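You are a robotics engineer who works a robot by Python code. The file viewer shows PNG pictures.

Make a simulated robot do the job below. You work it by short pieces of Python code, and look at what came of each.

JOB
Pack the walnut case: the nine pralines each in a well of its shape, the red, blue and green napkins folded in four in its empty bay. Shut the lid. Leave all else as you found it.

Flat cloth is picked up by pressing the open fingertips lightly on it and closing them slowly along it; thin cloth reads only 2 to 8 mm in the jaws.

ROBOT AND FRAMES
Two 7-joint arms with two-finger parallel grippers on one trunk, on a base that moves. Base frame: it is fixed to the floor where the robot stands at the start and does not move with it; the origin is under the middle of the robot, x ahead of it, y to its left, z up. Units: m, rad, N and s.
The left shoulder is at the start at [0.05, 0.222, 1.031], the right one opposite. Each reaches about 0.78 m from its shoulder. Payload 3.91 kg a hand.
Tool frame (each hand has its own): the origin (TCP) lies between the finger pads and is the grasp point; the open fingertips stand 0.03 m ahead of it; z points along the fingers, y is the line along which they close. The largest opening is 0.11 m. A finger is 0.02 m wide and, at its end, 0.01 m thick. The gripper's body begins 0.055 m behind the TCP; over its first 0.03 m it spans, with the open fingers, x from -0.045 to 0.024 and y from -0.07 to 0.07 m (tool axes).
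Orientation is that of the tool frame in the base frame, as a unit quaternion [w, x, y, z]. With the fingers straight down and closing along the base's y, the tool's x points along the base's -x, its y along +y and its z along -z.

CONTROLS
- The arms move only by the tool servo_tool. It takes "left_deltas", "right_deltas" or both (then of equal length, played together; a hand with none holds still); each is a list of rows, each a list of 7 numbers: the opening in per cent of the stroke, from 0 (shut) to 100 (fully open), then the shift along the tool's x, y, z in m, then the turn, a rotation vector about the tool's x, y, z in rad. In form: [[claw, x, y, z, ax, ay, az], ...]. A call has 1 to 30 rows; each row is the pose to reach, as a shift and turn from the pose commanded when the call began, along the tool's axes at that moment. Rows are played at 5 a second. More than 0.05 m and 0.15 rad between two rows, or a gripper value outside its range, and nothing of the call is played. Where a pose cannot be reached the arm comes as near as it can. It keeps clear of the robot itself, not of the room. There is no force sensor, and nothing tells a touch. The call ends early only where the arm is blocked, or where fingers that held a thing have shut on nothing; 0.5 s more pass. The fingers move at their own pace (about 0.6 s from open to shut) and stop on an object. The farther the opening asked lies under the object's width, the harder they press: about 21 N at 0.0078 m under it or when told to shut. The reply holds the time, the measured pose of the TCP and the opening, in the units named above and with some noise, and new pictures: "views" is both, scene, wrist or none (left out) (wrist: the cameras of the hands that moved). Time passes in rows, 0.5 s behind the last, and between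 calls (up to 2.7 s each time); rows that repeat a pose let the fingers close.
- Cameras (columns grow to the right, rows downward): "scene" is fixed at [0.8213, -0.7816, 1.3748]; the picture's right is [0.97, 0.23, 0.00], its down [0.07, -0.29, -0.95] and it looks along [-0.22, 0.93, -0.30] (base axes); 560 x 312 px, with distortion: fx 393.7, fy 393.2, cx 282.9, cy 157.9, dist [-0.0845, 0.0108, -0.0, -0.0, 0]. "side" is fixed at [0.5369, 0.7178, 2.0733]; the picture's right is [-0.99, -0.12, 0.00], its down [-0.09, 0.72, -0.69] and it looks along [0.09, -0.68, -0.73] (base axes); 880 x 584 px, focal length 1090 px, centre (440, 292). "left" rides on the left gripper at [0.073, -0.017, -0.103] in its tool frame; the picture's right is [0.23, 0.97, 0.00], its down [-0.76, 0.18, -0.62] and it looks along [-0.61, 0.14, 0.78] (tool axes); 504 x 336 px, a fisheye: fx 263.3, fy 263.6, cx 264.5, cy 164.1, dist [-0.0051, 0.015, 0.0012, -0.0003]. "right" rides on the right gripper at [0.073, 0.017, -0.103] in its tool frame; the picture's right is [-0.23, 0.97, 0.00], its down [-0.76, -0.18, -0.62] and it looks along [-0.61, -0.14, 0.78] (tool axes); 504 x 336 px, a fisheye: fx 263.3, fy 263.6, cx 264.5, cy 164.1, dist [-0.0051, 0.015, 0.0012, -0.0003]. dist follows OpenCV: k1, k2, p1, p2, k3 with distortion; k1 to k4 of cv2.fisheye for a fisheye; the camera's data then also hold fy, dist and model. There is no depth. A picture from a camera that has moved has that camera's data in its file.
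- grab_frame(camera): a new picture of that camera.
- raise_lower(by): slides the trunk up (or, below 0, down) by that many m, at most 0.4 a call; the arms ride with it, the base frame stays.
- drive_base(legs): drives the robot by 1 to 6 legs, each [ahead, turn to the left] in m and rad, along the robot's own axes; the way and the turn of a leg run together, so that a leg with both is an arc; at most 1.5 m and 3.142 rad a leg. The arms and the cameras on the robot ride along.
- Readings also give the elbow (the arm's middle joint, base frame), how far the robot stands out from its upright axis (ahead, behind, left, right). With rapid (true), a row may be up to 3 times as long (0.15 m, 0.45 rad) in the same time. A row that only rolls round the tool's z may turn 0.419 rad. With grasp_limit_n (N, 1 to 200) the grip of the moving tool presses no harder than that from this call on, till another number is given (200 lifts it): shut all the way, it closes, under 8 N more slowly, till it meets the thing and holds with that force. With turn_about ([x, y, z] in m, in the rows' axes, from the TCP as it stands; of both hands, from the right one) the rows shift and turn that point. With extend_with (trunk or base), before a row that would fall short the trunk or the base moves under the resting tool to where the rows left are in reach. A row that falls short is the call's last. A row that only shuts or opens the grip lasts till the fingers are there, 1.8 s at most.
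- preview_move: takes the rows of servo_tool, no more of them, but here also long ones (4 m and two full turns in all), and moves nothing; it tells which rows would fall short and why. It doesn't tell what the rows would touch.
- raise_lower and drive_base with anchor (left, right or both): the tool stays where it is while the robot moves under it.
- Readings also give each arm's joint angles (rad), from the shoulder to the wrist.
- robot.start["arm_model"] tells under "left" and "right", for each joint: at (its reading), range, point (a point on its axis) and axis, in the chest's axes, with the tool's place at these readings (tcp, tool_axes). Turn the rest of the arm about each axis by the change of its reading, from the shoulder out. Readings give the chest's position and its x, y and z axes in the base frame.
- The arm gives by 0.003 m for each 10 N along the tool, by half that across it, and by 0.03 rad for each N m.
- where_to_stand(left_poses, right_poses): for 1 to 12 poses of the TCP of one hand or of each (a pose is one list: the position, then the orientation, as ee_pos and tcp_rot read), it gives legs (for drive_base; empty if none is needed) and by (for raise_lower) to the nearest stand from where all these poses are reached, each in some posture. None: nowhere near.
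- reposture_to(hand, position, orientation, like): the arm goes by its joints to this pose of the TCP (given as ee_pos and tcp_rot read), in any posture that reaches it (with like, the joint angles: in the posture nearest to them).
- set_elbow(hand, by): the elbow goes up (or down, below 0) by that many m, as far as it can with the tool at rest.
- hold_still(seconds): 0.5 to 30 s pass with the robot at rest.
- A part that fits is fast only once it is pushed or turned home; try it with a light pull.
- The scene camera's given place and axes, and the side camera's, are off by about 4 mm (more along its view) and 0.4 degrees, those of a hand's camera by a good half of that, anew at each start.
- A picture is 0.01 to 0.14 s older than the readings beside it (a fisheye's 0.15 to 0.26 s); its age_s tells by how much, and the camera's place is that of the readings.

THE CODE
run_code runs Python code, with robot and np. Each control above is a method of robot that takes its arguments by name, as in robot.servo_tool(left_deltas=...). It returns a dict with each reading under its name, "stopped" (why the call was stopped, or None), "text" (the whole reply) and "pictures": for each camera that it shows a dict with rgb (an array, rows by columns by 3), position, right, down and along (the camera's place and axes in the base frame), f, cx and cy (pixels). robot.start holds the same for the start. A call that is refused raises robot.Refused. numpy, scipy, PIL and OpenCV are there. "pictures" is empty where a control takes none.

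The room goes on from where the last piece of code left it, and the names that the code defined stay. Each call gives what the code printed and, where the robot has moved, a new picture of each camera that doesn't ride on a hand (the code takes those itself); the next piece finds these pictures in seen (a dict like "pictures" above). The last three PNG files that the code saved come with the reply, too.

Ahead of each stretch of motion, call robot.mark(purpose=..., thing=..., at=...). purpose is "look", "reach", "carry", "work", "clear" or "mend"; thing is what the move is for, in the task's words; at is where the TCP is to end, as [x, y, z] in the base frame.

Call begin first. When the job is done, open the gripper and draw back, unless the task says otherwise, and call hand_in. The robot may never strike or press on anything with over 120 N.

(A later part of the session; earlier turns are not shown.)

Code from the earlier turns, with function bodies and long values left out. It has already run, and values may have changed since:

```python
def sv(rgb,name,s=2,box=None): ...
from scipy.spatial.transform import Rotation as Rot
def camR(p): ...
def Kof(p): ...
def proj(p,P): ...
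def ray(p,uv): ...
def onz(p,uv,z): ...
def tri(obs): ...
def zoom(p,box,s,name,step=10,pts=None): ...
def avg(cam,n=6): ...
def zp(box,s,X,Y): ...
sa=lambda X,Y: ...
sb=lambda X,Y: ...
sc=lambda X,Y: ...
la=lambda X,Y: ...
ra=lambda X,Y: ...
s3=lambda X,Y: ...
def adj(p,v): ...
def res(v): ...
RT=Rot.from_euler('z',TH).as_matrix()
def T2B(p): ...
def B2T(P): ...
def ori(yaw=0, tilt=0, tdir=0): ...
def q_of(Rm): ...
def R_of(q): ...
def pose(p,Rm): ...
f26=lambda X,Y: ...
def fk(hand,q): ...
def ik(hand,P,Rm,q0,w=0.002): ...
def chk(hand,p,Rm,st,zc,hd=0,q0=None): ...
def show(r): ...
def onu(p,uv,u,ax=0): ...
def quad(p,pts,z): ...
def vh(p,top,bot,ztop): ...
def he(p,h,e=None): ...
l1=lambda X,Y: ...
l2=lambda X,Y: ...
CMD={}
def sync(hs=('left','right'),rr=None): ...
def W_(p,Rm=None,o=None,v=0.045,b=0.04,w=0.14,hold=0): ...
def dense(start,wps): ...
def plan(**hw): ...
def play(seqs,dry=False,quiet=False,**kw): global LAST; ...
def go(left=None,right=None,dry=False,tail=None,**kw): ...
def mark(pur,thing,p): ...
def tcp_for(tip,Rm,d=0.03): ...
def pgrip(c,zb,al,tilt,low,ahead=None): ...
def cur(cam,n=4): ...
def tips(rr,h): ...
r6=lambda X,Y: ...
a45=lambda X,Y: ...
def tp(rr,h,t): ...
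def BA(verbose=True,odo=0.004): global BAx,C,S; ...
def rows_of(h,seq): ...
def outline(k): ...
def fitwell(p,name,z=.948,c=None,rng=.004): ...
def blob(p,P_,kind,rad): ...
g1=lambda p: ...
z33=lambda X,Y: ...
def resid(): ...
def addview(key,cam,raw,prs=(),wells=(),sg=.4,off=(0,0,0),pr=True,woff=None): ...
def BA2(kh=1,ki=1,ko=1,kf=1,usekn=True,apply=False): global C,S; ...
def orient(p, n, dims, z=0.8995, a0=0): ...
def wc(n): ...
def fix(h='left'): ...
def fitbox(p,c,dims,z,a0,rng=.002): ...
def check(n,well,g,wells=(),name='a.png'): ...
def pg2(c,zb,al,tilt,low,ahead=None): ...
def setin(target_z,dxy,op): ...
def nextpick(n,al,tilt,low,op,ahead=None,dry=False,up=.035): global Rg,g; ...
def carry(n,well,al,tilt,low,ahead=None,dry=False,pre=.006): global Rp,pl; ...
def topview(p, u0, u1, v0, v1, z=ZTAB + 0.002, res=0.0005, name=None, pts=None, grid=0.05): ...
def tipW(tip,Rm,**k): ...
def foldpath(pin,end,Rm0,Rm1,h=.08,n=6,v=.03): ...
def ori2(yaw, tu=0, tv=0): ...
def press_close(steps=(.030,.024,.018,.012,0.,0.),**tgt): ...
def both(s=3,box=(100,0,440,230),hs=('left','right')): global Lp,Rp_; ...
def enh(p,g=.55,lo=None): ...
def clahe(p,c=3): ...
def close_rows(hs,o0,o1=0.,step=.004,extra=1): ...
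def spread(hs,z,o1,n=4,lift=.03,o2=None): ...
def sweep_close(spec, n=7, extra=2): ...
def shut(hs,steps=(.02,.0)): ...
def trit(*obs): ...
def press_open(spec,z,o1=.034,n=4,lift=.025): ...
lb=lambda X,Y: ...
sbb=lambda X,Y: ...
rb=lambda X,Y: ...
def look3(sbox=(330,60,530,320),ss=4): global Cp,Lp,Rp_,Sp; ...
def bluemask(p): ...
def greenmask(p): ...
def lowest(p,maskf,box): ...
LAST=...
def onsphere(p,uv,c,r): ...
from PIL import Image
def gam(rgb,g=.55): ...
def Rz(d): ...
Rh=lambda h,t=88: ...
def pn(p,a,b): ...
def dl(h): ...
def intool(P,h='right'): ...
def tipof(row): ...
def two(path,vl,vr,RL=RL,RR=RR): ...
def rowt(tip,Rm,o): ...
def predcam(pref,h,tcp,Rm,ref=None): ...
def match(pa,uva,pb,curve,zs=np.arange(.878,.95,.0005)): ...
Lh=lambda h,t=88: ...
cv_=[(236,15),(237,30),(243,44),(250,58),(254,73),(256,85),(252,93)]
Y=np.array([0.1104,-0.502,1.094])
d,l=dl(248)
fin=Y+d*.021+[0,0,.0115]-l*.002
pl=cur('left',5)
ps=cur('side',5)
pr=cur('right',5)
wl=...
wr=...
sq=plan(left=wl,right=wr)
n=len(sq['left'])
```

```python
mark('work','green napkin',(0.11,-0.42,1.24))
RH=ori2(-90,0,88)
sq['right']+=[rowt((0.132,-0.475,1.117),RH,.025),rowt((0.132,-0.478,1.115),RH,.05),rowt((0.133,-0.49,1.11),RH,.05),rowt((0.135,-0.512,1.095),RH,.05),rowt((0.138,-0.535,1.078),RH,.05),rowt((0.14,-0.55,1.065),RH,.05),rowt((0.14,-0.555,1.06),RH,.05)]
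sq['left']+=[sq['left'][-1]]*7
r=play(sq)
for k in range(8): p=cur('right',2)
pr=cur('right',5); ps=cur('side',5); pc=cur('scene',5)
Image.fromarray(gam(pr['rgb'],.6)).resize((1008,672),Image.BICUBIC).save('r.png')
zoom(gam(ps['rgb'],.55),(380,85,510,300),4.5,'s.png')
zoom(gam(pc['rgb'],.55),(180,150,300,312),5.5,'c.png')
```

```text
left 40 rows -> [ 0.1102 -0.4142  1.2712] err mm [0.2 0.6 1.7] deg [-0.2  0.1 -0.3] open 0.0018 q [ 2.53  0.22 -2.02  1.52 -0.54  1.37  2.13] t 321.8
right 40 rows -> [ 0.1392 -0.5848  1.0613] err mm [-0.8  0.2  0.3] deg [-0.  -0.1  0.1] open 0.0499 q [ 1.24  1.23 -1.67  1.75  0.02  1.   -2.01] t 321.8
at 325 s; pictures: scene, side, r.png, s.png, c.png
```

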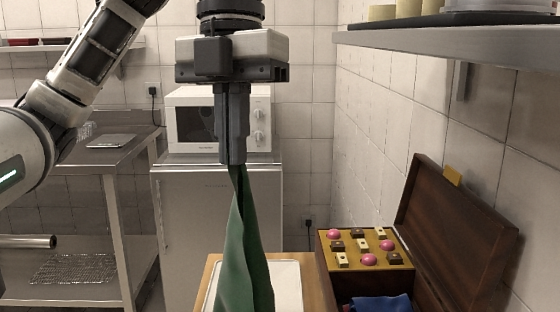

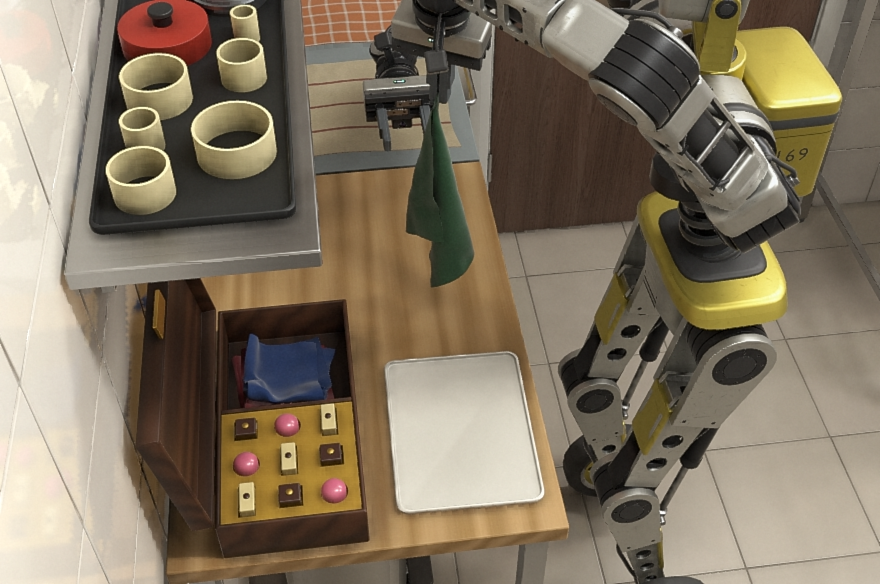

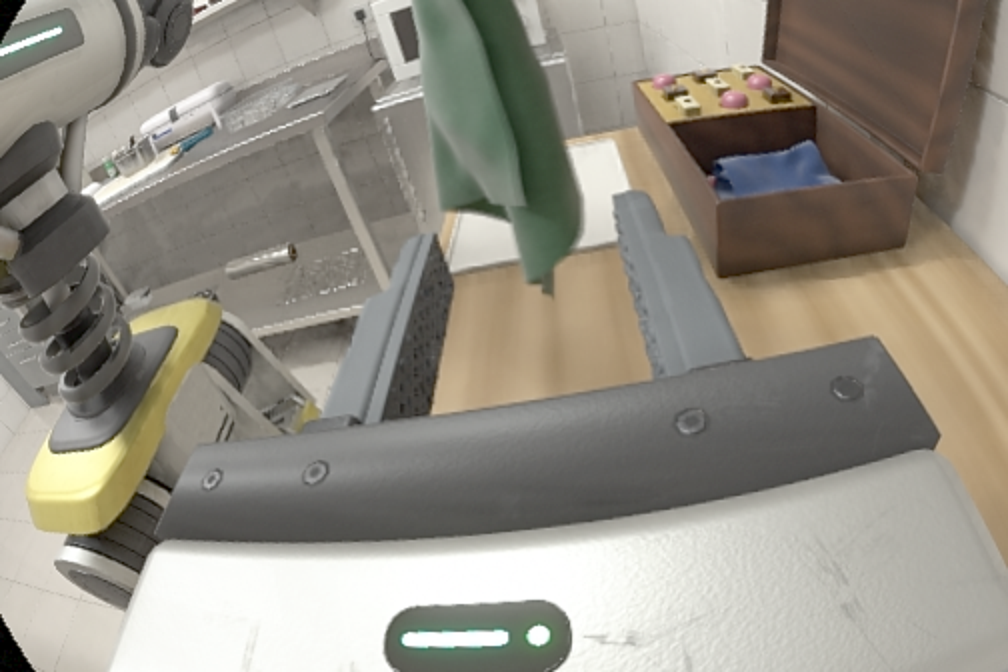

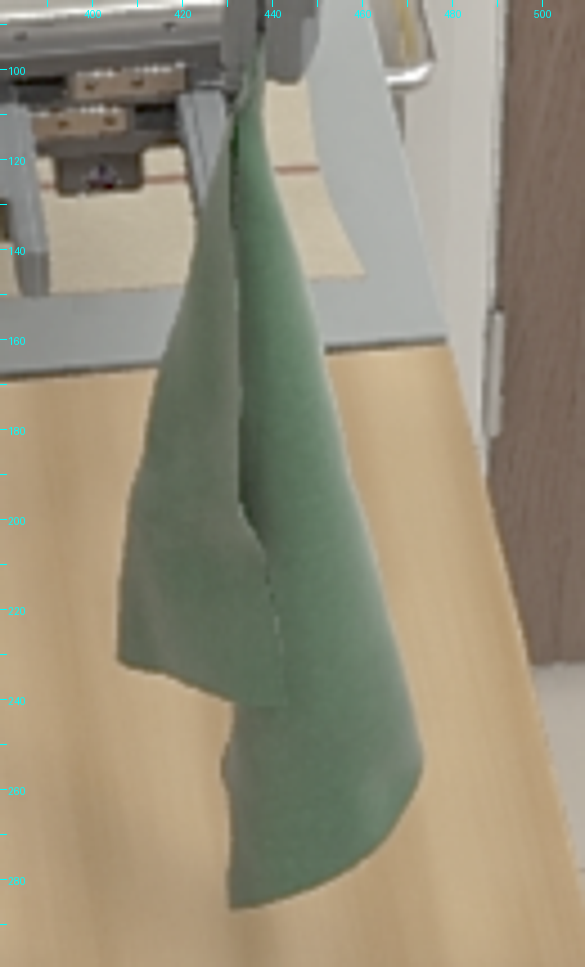

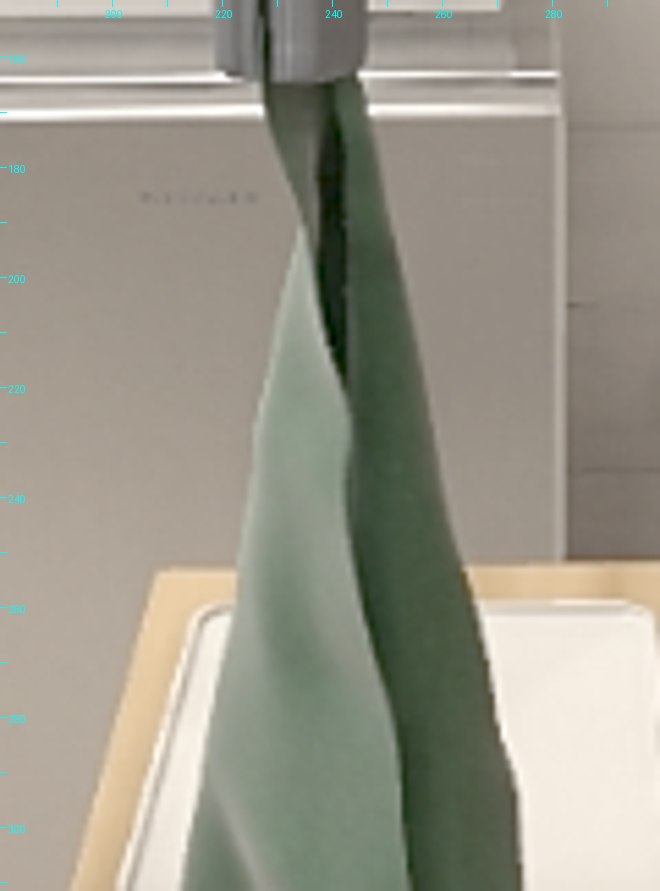

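```python
pl=cur('left',5); ps=cur('side',5); pr=cur('right',5)
zoom(gam(pl['rgb'],.55),(180,0,360,160),5,'l.png')
zoom(clahe(pr,2.),(200,0,310,155),6,'r.png')
for v in (-.37,-.385,-.40,-.415,-.43):
    X=onu(ps,np.array([[442,241.],[406,231]]),v,1); print(v,X.round(3).tolist(),np.linalg.norm(X[0]-[.11,-.42,1.24]).round(3),proj(pl,T2B(X)).round().tolist(),proj(pr,T2B(X)).round().tolist())
```

```text
-0.37 [[0.113, -0.37, 1.036], [0.162, -0.37, 1.061]] 0.21 [[252.0, -24.0], [298.0, -29.0]] [[248.0, 63.0], [283.0, 36.0]]
-0.385 [[0.111, -0.385, 1.021], [0.161, -0.385, 1.047]] 0.221 [[253.0, -14.0], [297.0, -18.0]] [[249.0, 78.0], [285.0, 50.0]]
-0.4 [[0.109, -0.4, 1.007], [0.159, -0.4, 1.032]] 0.234 [[255.0, -5.0], [297.0, -8.0]] [[250.0, 94.0], [288.0, 66.0]]
-0.415 [[0.107, -0.415, 0.992], [0.158, -0.415, 1.018]] 0.248 [[256.0, 4.0], [296.0, 1.0]] [[251.0, 111.0], [290.0, 82.0]]
-0.43 [[0.105, -0.43, 0.978], [0.157, -0.43, 1.004]] 0.263 [[257.0, 11.0], [295.0, 9.0]] [[252.0, 129.0], [292.0, 100.0]]
at 325 s; pictures: l.png, r.png
```

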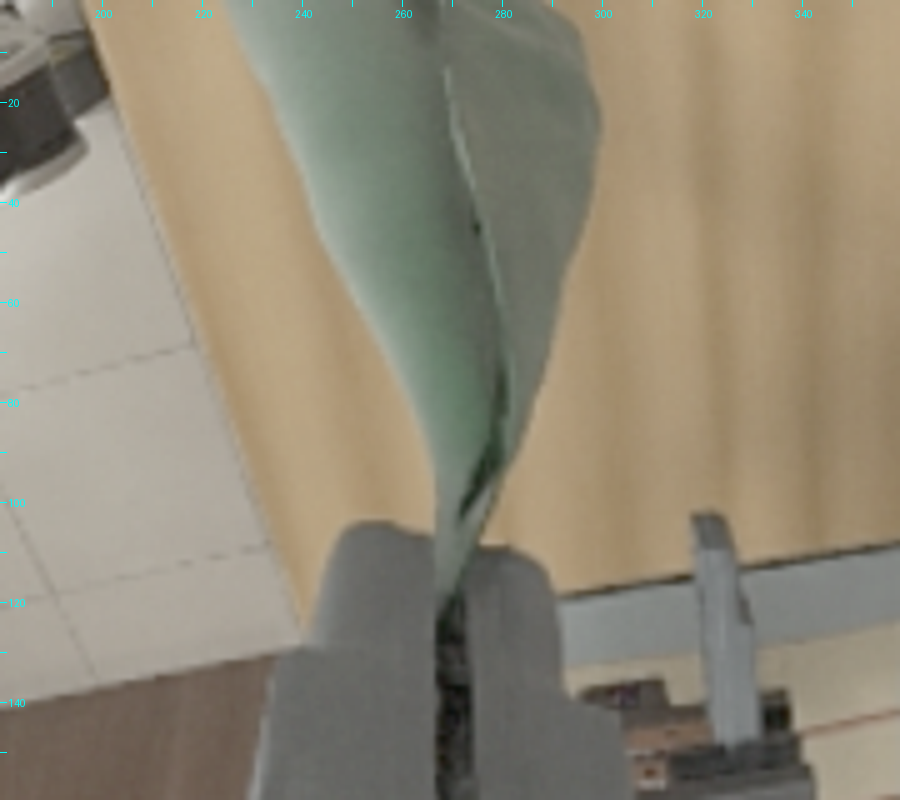

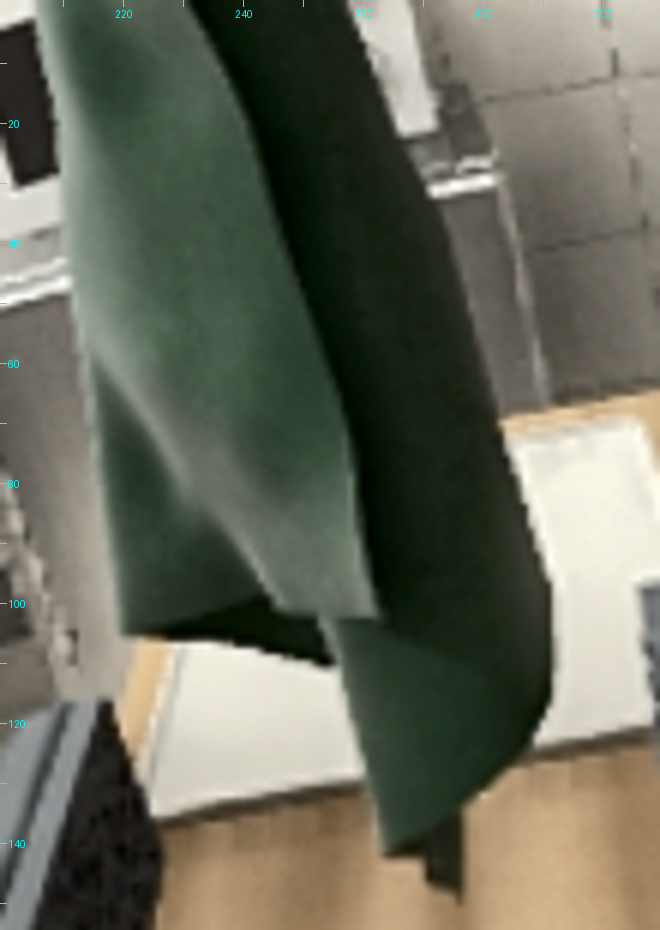

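```python
rows=[]
n=17
for k in range(1,n+1):
    s=k/n; s=s*s*(3-2*s)*.45+s*.55
    yaw=245-225*s
    # tilt: first upright, then toward the final lean
    tu=28*max(0,(s-.4)/.6)**1.0; tv=-10+20*s
    rows.append(rowt((0.11+.01*s,-0.42,1.24),ori2(yaw,tu,tv),0.))
a=[np.linalg.norm(Rot.from_matrix(x[1].T@y[1]).as_rotvec()) for x,y in zip([CMD['left']]+rows[:-1],rows)]
print(np.round(a,2))
wl=[tipW((0.112,-0.42,1.24),ori2(170,0,-3),w=.145),tipW((0.116,-0.42,1.24),ori2(95,12,3),w=.145),tipW((0.12,-0.42,1.24),ori2(22,28,10),w=.145)]
r=go(left=wl,dry=True)
import itertools
try:
    r=play({'left':[rowt((0.11,-0.42,1.24),ori2(245-s*14,0,-10),0.) for s in range(1,12)]},dry=True)
except Exception as e: print(e)
```

```text
[0.15 0.18 0.21 0.23 0.25 0.26 0.28 0.29 0.29 0.29 0.28 0.27 0.25 0.23
 0.2  0.18 0.14]
28 rows; every row is in reach
11 rows; every row is in reach
at 325 s; pictures: scene, side
```

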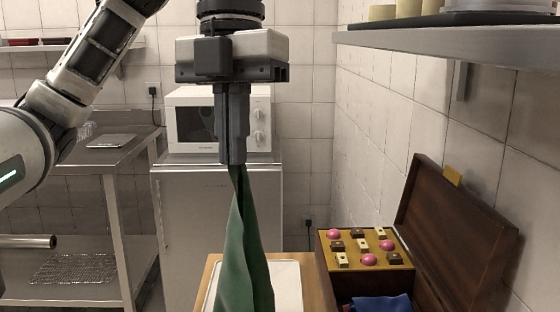

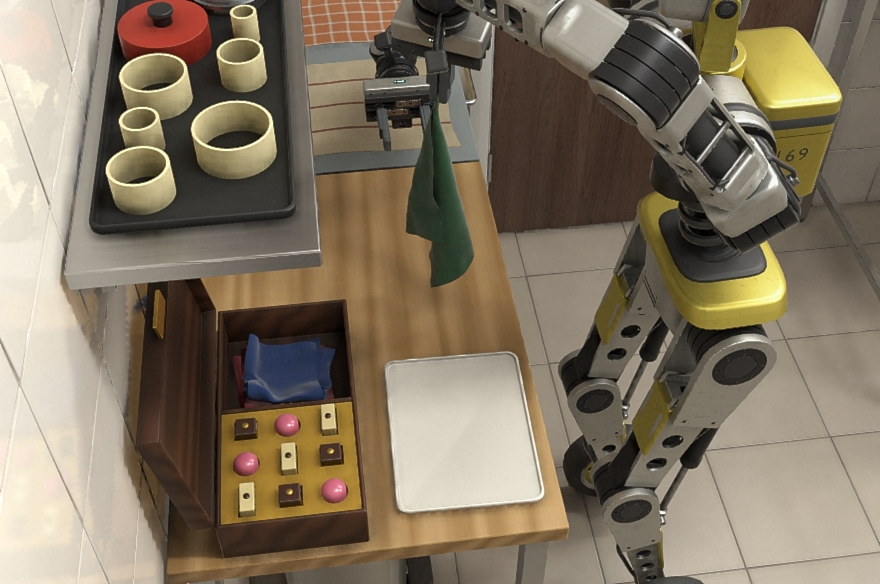

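```python
Ll=lambda yaw,lean: Rz(yaw-90)@ori2(90,0,lean)
wl=[tipW((0.108,-0.42,1.24),Ll(175,9),w=.145),tipW((0.11,-0.42,1.24),Ll(120,17),w=.145),tipW((0.112,-0.42,1.24),Ll(75,27),w=.13),tipW((0.113,-0.42,1.24),Ll(65,29),w=.06)]
r=go(left=wl,dry=True)
mark('work','green napkin',(0.113,-0.42,1.24))
r=go(left=wl)
for k in range(10): p=cur('right',2)
pr=cur('right',5); ps=cur('side',5); pc=cur('scene',5)
zoom(clahe(pr,2.),(190,0,320,170),5.5,'r.png')
zoom(gam(ps['rgb'],.55),(380,85,510,300),4.5,'s.png')
zoom(gam(pc['rgb'],.55),(180,150,300,312),5.5,'c.png')
```

```text
26 rows; every row is in reach
left 26 rows -> [ 0.1071 -0.4329  1.2677] err mm [0.2 0.2 1.5] deg [0. 0. 0.] open 0.0018 q [ 2.46 -0.13 -1.87  1.33 -0.96  1.84 -0.8 ] t 330.7
at 335 s; pictures: scene, side, r.png, s.png, c.png
```

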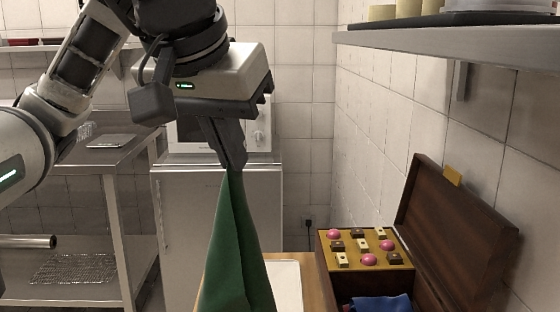

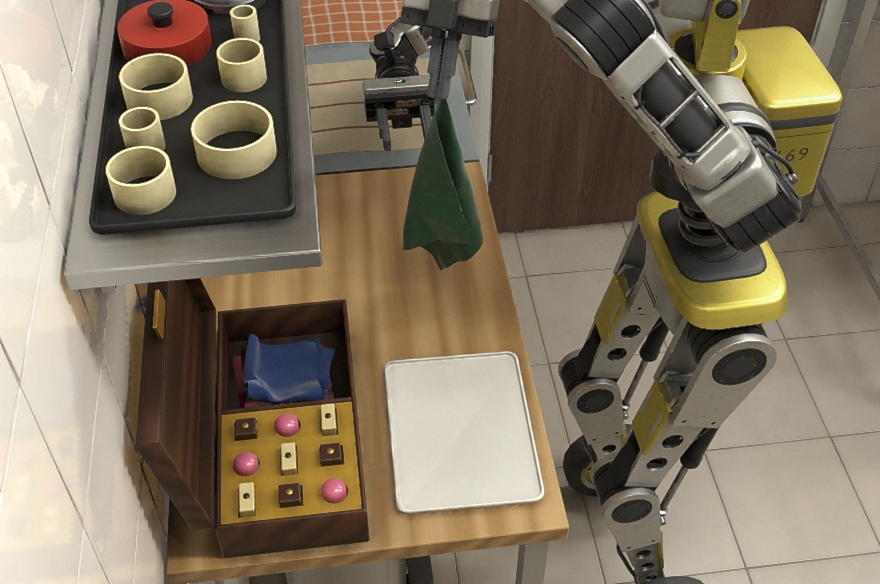

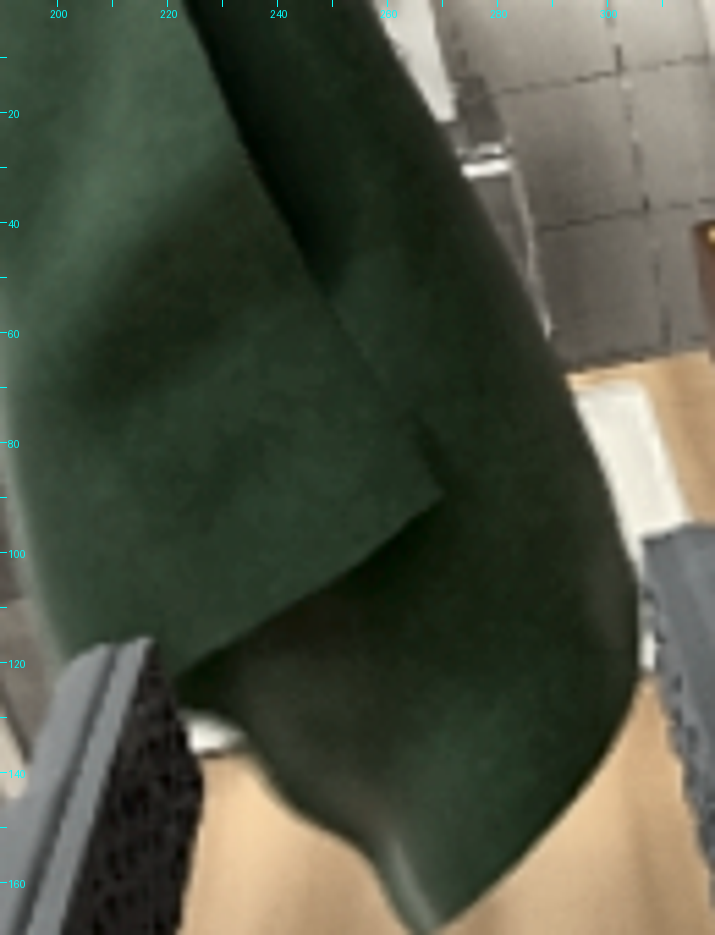

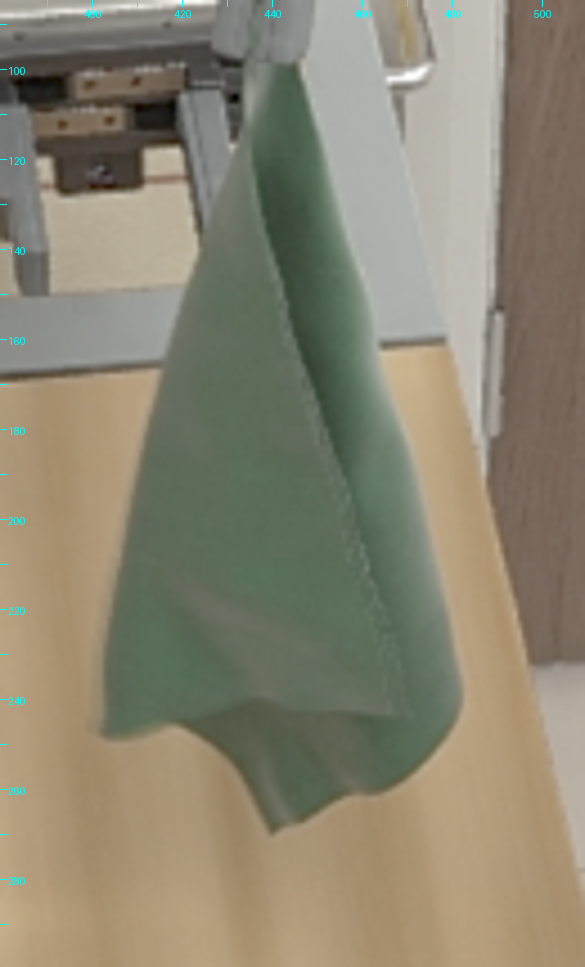

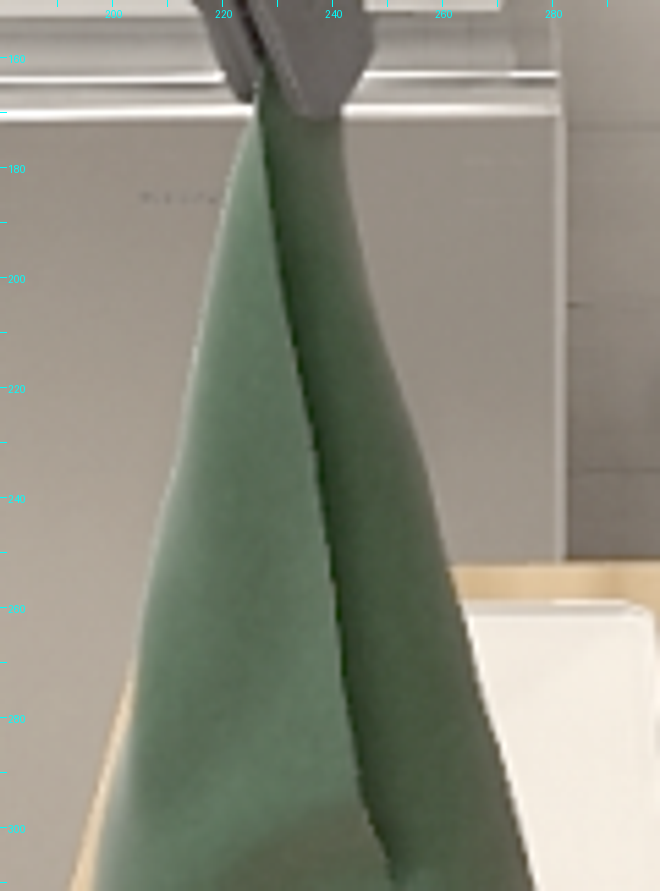

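```python
prX0=pr; refX0=CMD['left']
wl=[tipW((0.115,-0.42,1.24),Ll(55,29),w=.08),tipW((0.122,-0.42,1.24),Ll(0,29),w=.13),tipW((0.124,-0.42,1.24),Ll(-12,29),w=.05)]
r=go(left=wl,dry=True)
mark('work','green napkin',(0.124,-0.42,1.24))
r=go(left=wl)
for k in range(10): p=cur('right',2)
pr=cur('right',6); ps=cur('side',6); pc=cur('scene',5)
zoom(clahe(pr,3.),(190,0,320,170),5.5,'r.png')
zoom(gam(ps['rgb'],.55),(380,85,510,300),4.5,'s.png')
zoom(gam(pc['rgb'],.55),(180,150,300,312),5.5,'c.png')
```

```text
15 rows; every row is in reach
left 15 rows -> [ 0.1098 -0.4167  1.2673] err mm [0.1 0.3 1.1] deg [ 0.2  0.1 -0.1] open 0.0018 q [ 2.35  0.32 -1.63  1.85 -1.29  1.42 -1.84] t 338.8
at 339 s; pictures: scene, side, r.png, s.png, c.png
```

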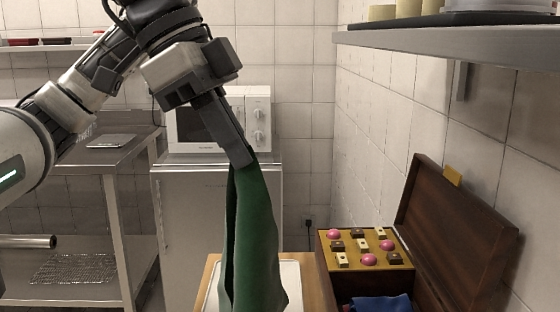

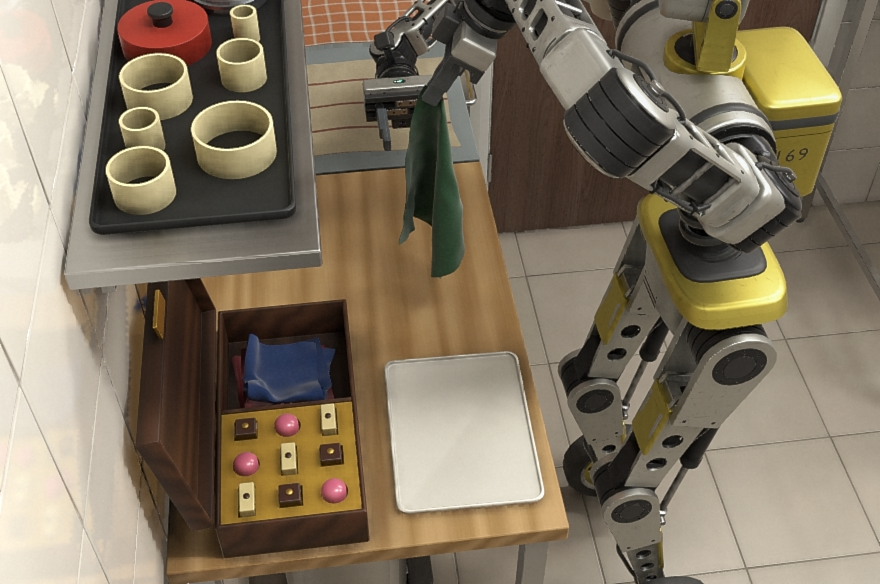

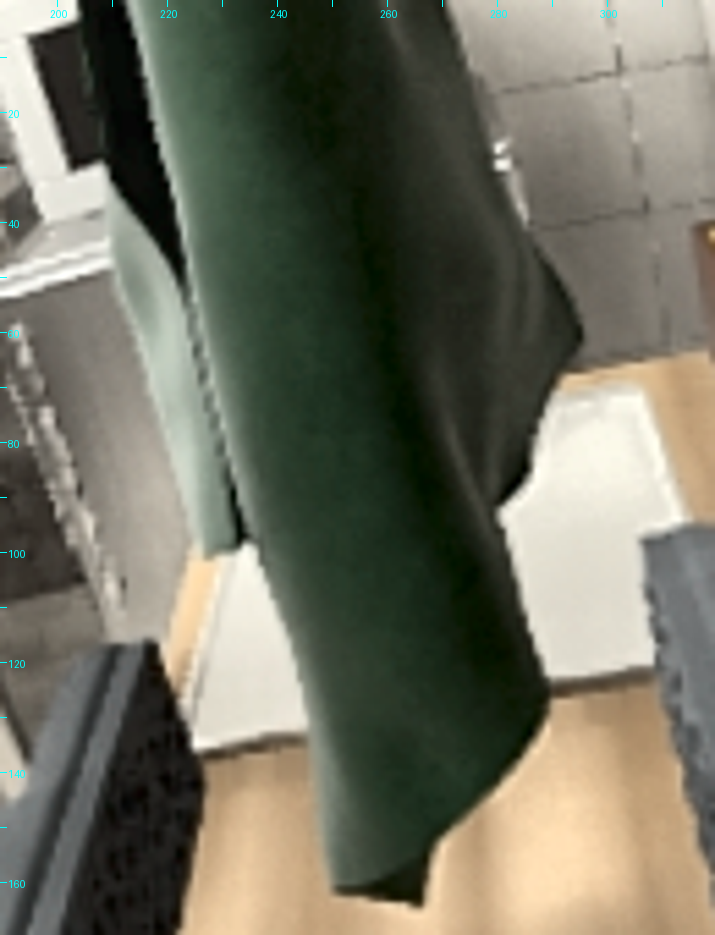

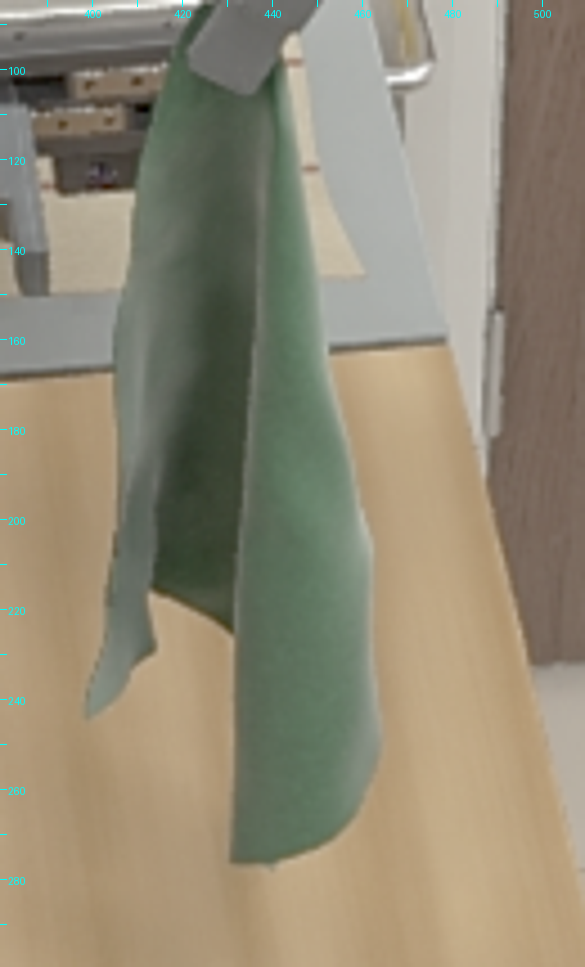

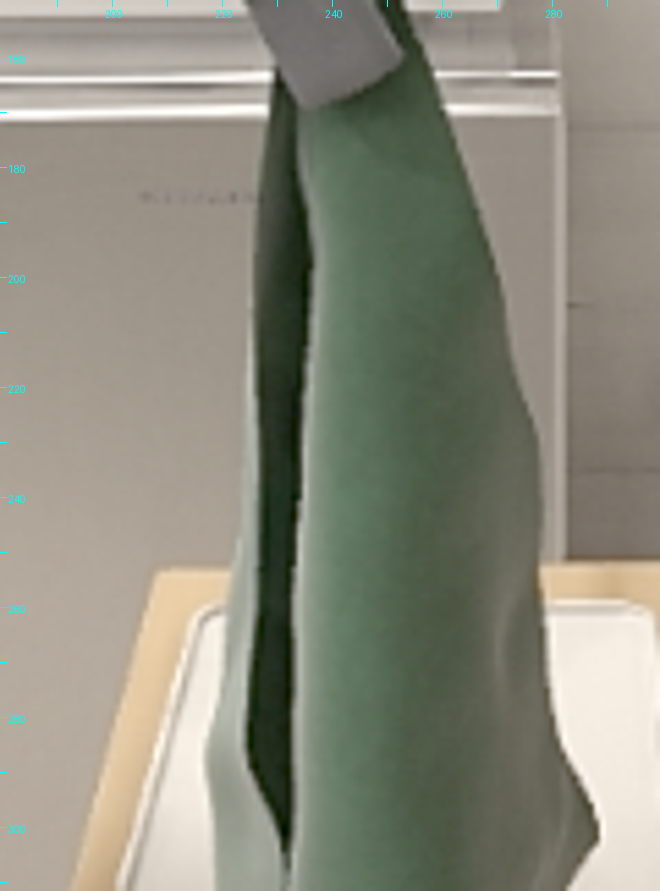

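```python
pX=predcam(prX0,'left',CMD['left'][0],CMD['left'][1],ref=refX0)
print('tip',trit((pX,(270,89)),(pr,(233,99.5))))
hem1=[(204,0),(206,12),(208.5,29),(216,41),(222.5,50),(226,68),(230,85),(233,99.5)]
for a in [(224,2),(231,18),(238,33),(244,45),(250,56),(260,72)]:
    print(a,match(pX,a,pr,hem1,zs=np.arange(1.0,1.145,.0002)))
low=[(233,99.5),(226,100.5),(223,90)]
print(proj(pr,T2B(np.array([onu(pX,np.array([[250,103.]]),z,2)[0] for z in (1.02,1.015,1.01,1.005,1.0)]))).round(1))
print('near fold',trit((pX,(305,115)),(pr,(262,140))))
zoom(gam(pr['rgb'],.45),(190,0,260,115),9,'r.png')
```

```text
tip (array([ 0.0999, -0.4511,  1.0304]), np.float64(1.1))
(224, 2) (array([ 0.0961, -0.4316,  1.1232]), np.float64(1.1))
(231, 18) (array([ 0.0959, -0.4337,  1.1076]), np.float64(0.8))
(238, 33) (array([ 0.0964, -0.4359,  1.0926]), np.float64(0.3))
(244, 45) (array([ 0.1012, -0.4365,  1.0792]), np.float64(0.3))
(250, 56) (array([ 0.1009, -0.4393,  1.0676]), np.float64(0.1))
(260, 72) (array([ 0.1001, -0.4451,  1.0504]), np.float64(0.3))
[[234.9  97.7]
 [244.7  98.1]
 [254.2  98.6]
 [263.4  99.2]
 [272.4  99.7]]
near fold (array([ 0.1191, -0.4756,  0.9889]), np.float64(2.0))
at 339 s; pictures: r.png
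```

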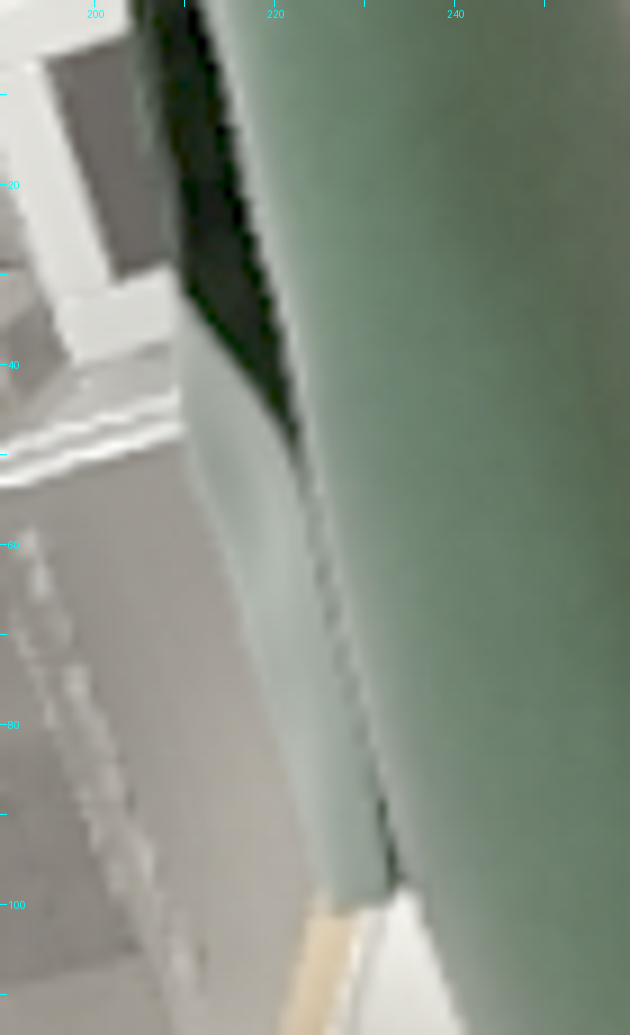

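```python
mark('reach','green napkin',(0.084,-0.472,1.105))
wr=[tipW((0.095,-0.51,1.095),Rh(87),o=.03,v=.025,b=.02),tipW((0.084,-0.472,1.105),Rh(85),o=.02,v=.014)]
r=go(right=wr,dry=True)
r=go(right=wr)
pr0=pr
pr=cur('right',4); pr=cur('right',6); pc=cur('scene',5)
H=np.array([[0.0961,-0.4316,1.1232],[0.0959,-0.4337,1.1076],[0.0964,-0.4359,1.0926],[0.1012,-0.4365,1.0792],[0.1009,-0.4393,1.0676],[0.1001,-0.4451,1.0504],[0.0999,-0.4511,1.0304]])
zoom(gam(pr['rgb'],.45),(215,40,335,215),5.5,'r.png',pts=proj(pr,T2B(H)))
zoom(gam(pc['rgb'],.55),(180,200,300,312),7,'c.png')
```

```text
8 rows; every row is in reach
right 8 rows -> [ 0.0808 -0.5015  1.1065] err mm [-0.6  0.4  0.5] deg [-0.   0.   0.1] open 0.0189 q [ 1.23  1.28 -1.6   2.2   0.04  0.52 -1.98] t 341.5
at 342 s; pictures: scene, side, r.png, c.png
```

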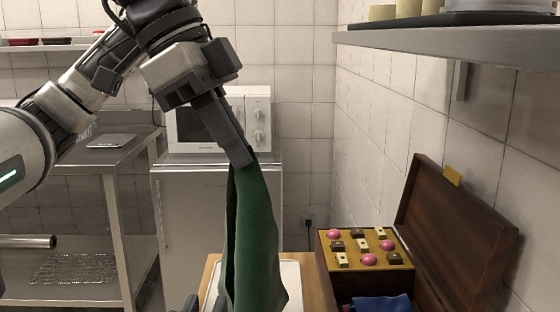

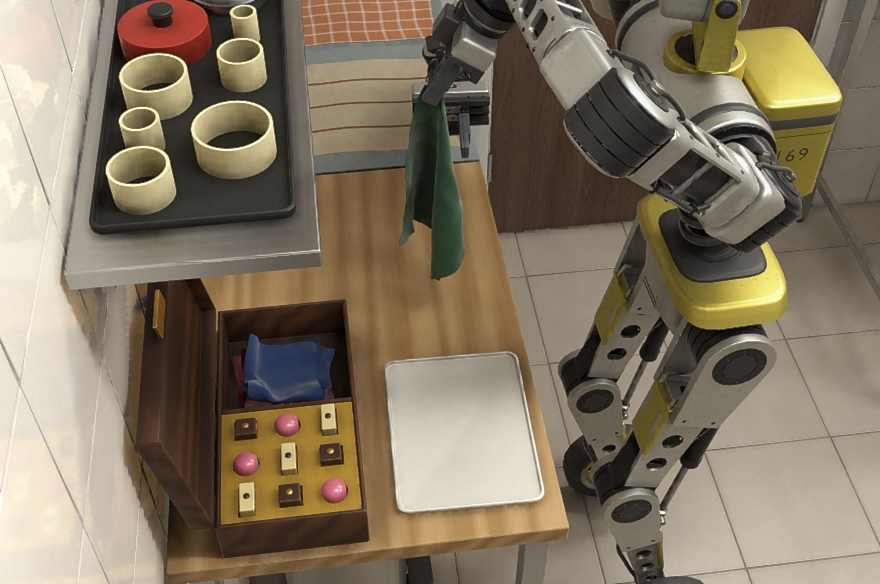

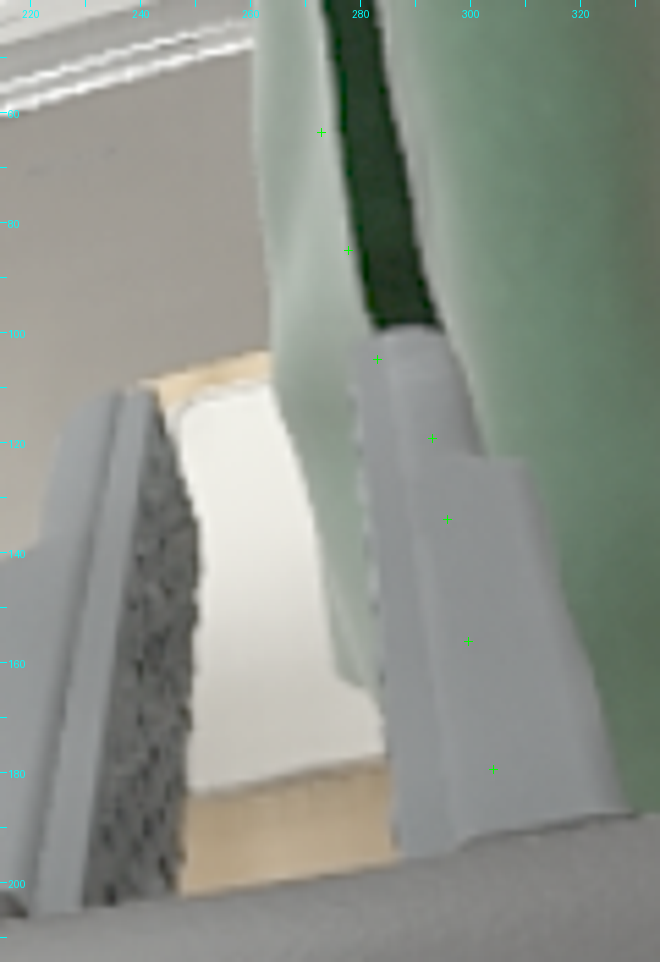

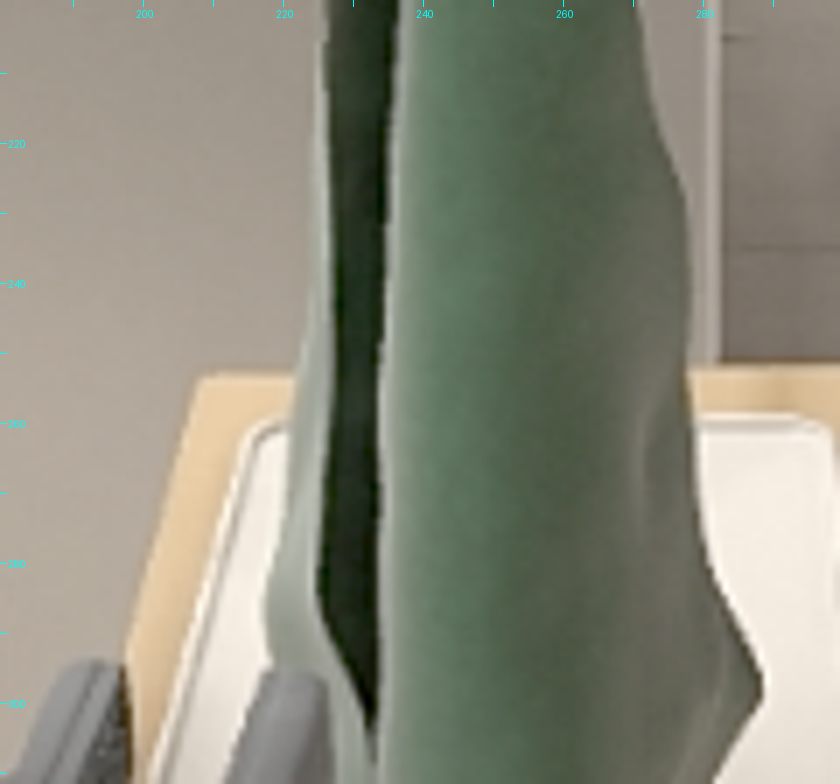

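```python
p0,Rm,_=CMD['right']; Rt=RT.T@Rm
pm=B2T(np.array(LAST['right_ee_pos']))
print(proj(pr,T2B(np.array([pm+Rt@[0.01,0.00945,0.03],pm+Rt@[0.01,-0.00945,0.03],pm+Rt@[0.01,0.01945,0.03]]))).round(1))
print(onu(pr,np.array([[275.5,62],[280,85],[287,62],[291,85]],float),-.4345,1).round(4))
wr=[tipW((0.0895,-0.456,1.108),Rh(85),o=.02,v=.008,b=.006),tipW((0.0915,-0.434,1.108),Rh(86),o=.02,v=.007,b=.006),tipW((0.0915,-0.415,1.106),Rh(88),o=.02,v=.007)]
mark('reach','green napkin',(0.0915,-0.415,1.106))
r=go(right=wr)
pr=cur('right',4); pr=cur('right',6); pc=cur('scene',5)
zoom(gam(pr['rgb'],.45),(215,20,335,195),5.5,'r.png')
zoom(gam(pc['rgb'],.55),(180,200,300,312),7,'c.png')
```

```text
[[278.9 100. ]
 [246.  106.9]
 [296.7  96.5]]
[[ 0.0978 -0.4345  1.1249]
 [ 0.0973 -0.4345  1.1077]
 [ 0.1053 -0.4345  1.1231]
 [ 0.1048 -0.4345  1.1057]]
right 10 rows -> [ 0.0902 -0.4443  1.1078] err mm [-0.2  0.6  0.8] deg [ 0.1  0.  -0.1] open 0.0189 q [ 1.27  1.06 -1.63  2.15  0.05  0.41 -1.97] t 343.8
at 345 s; pictures: scene, side, r.png, c.png
```

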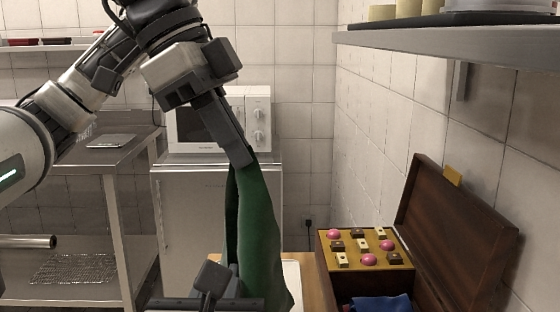

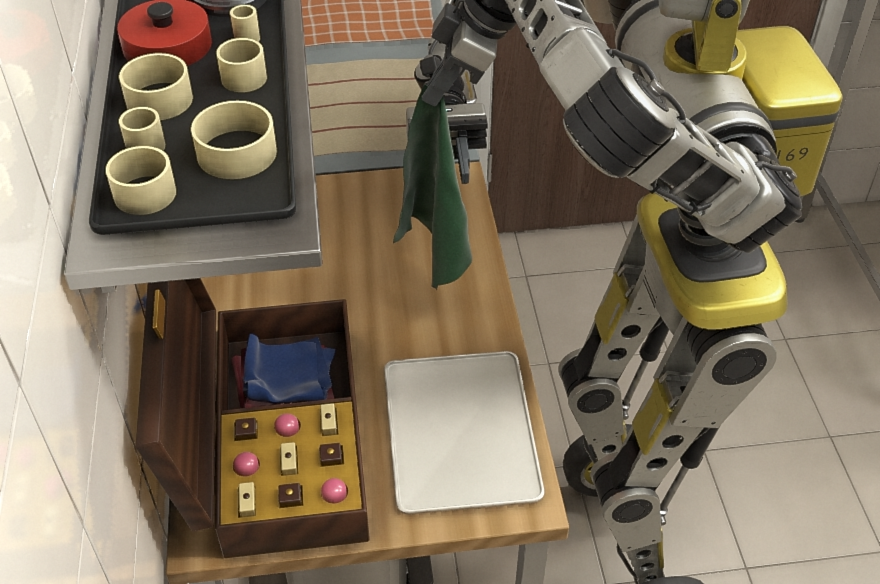

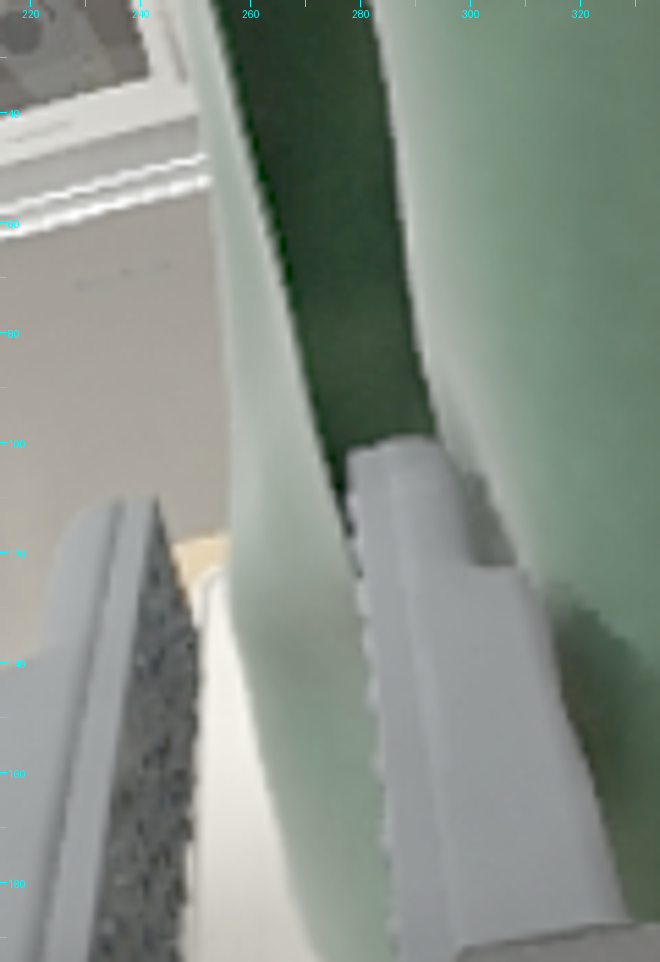

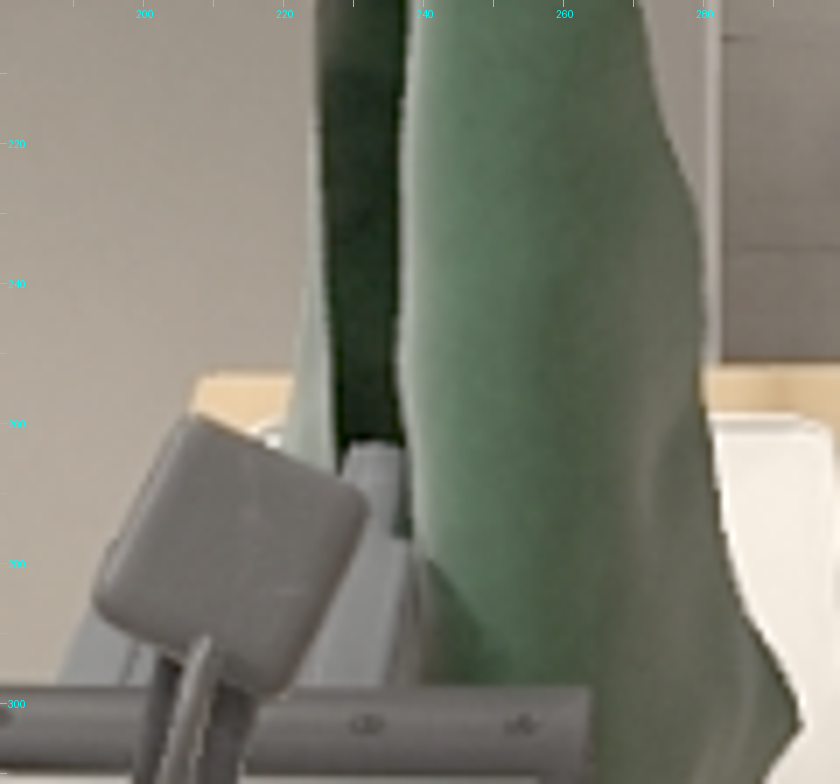

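```python
mark('reach','green napkin',(0.091,-0.422,1.043))
wr=[tipW((0.0915,-0.417,1.075),Rh(89),o=.02,v=.011,b=.01),tipW((0.091,-0.422,1.045),Rh(90),o=.02,v=.009)]
r=go(right=wr)
pr=cur('right',5); pr=cur('right',6); pc=cur('scene',5); ps=cur('side',5)
zoom(gam(pr['rgb'],.45),(215,20,335,195),5.5,'r.png')
zoom(gam(ps['rgb'],.55),(380,150,510,300),6,'s.png')
```

```text
right 8 rows -> [ 0.0905 -0.4514  1.0464] err mm [-0.5  0.6  0.4] deg [ 0.2  0.1 -0.1] open 0.0189 q [ 1.09  1.02 -1.61  2.02  0.02  0.52 -2.1 ] t 347.0
at 348 s; pictures: scene, side, r.png, s.png
```

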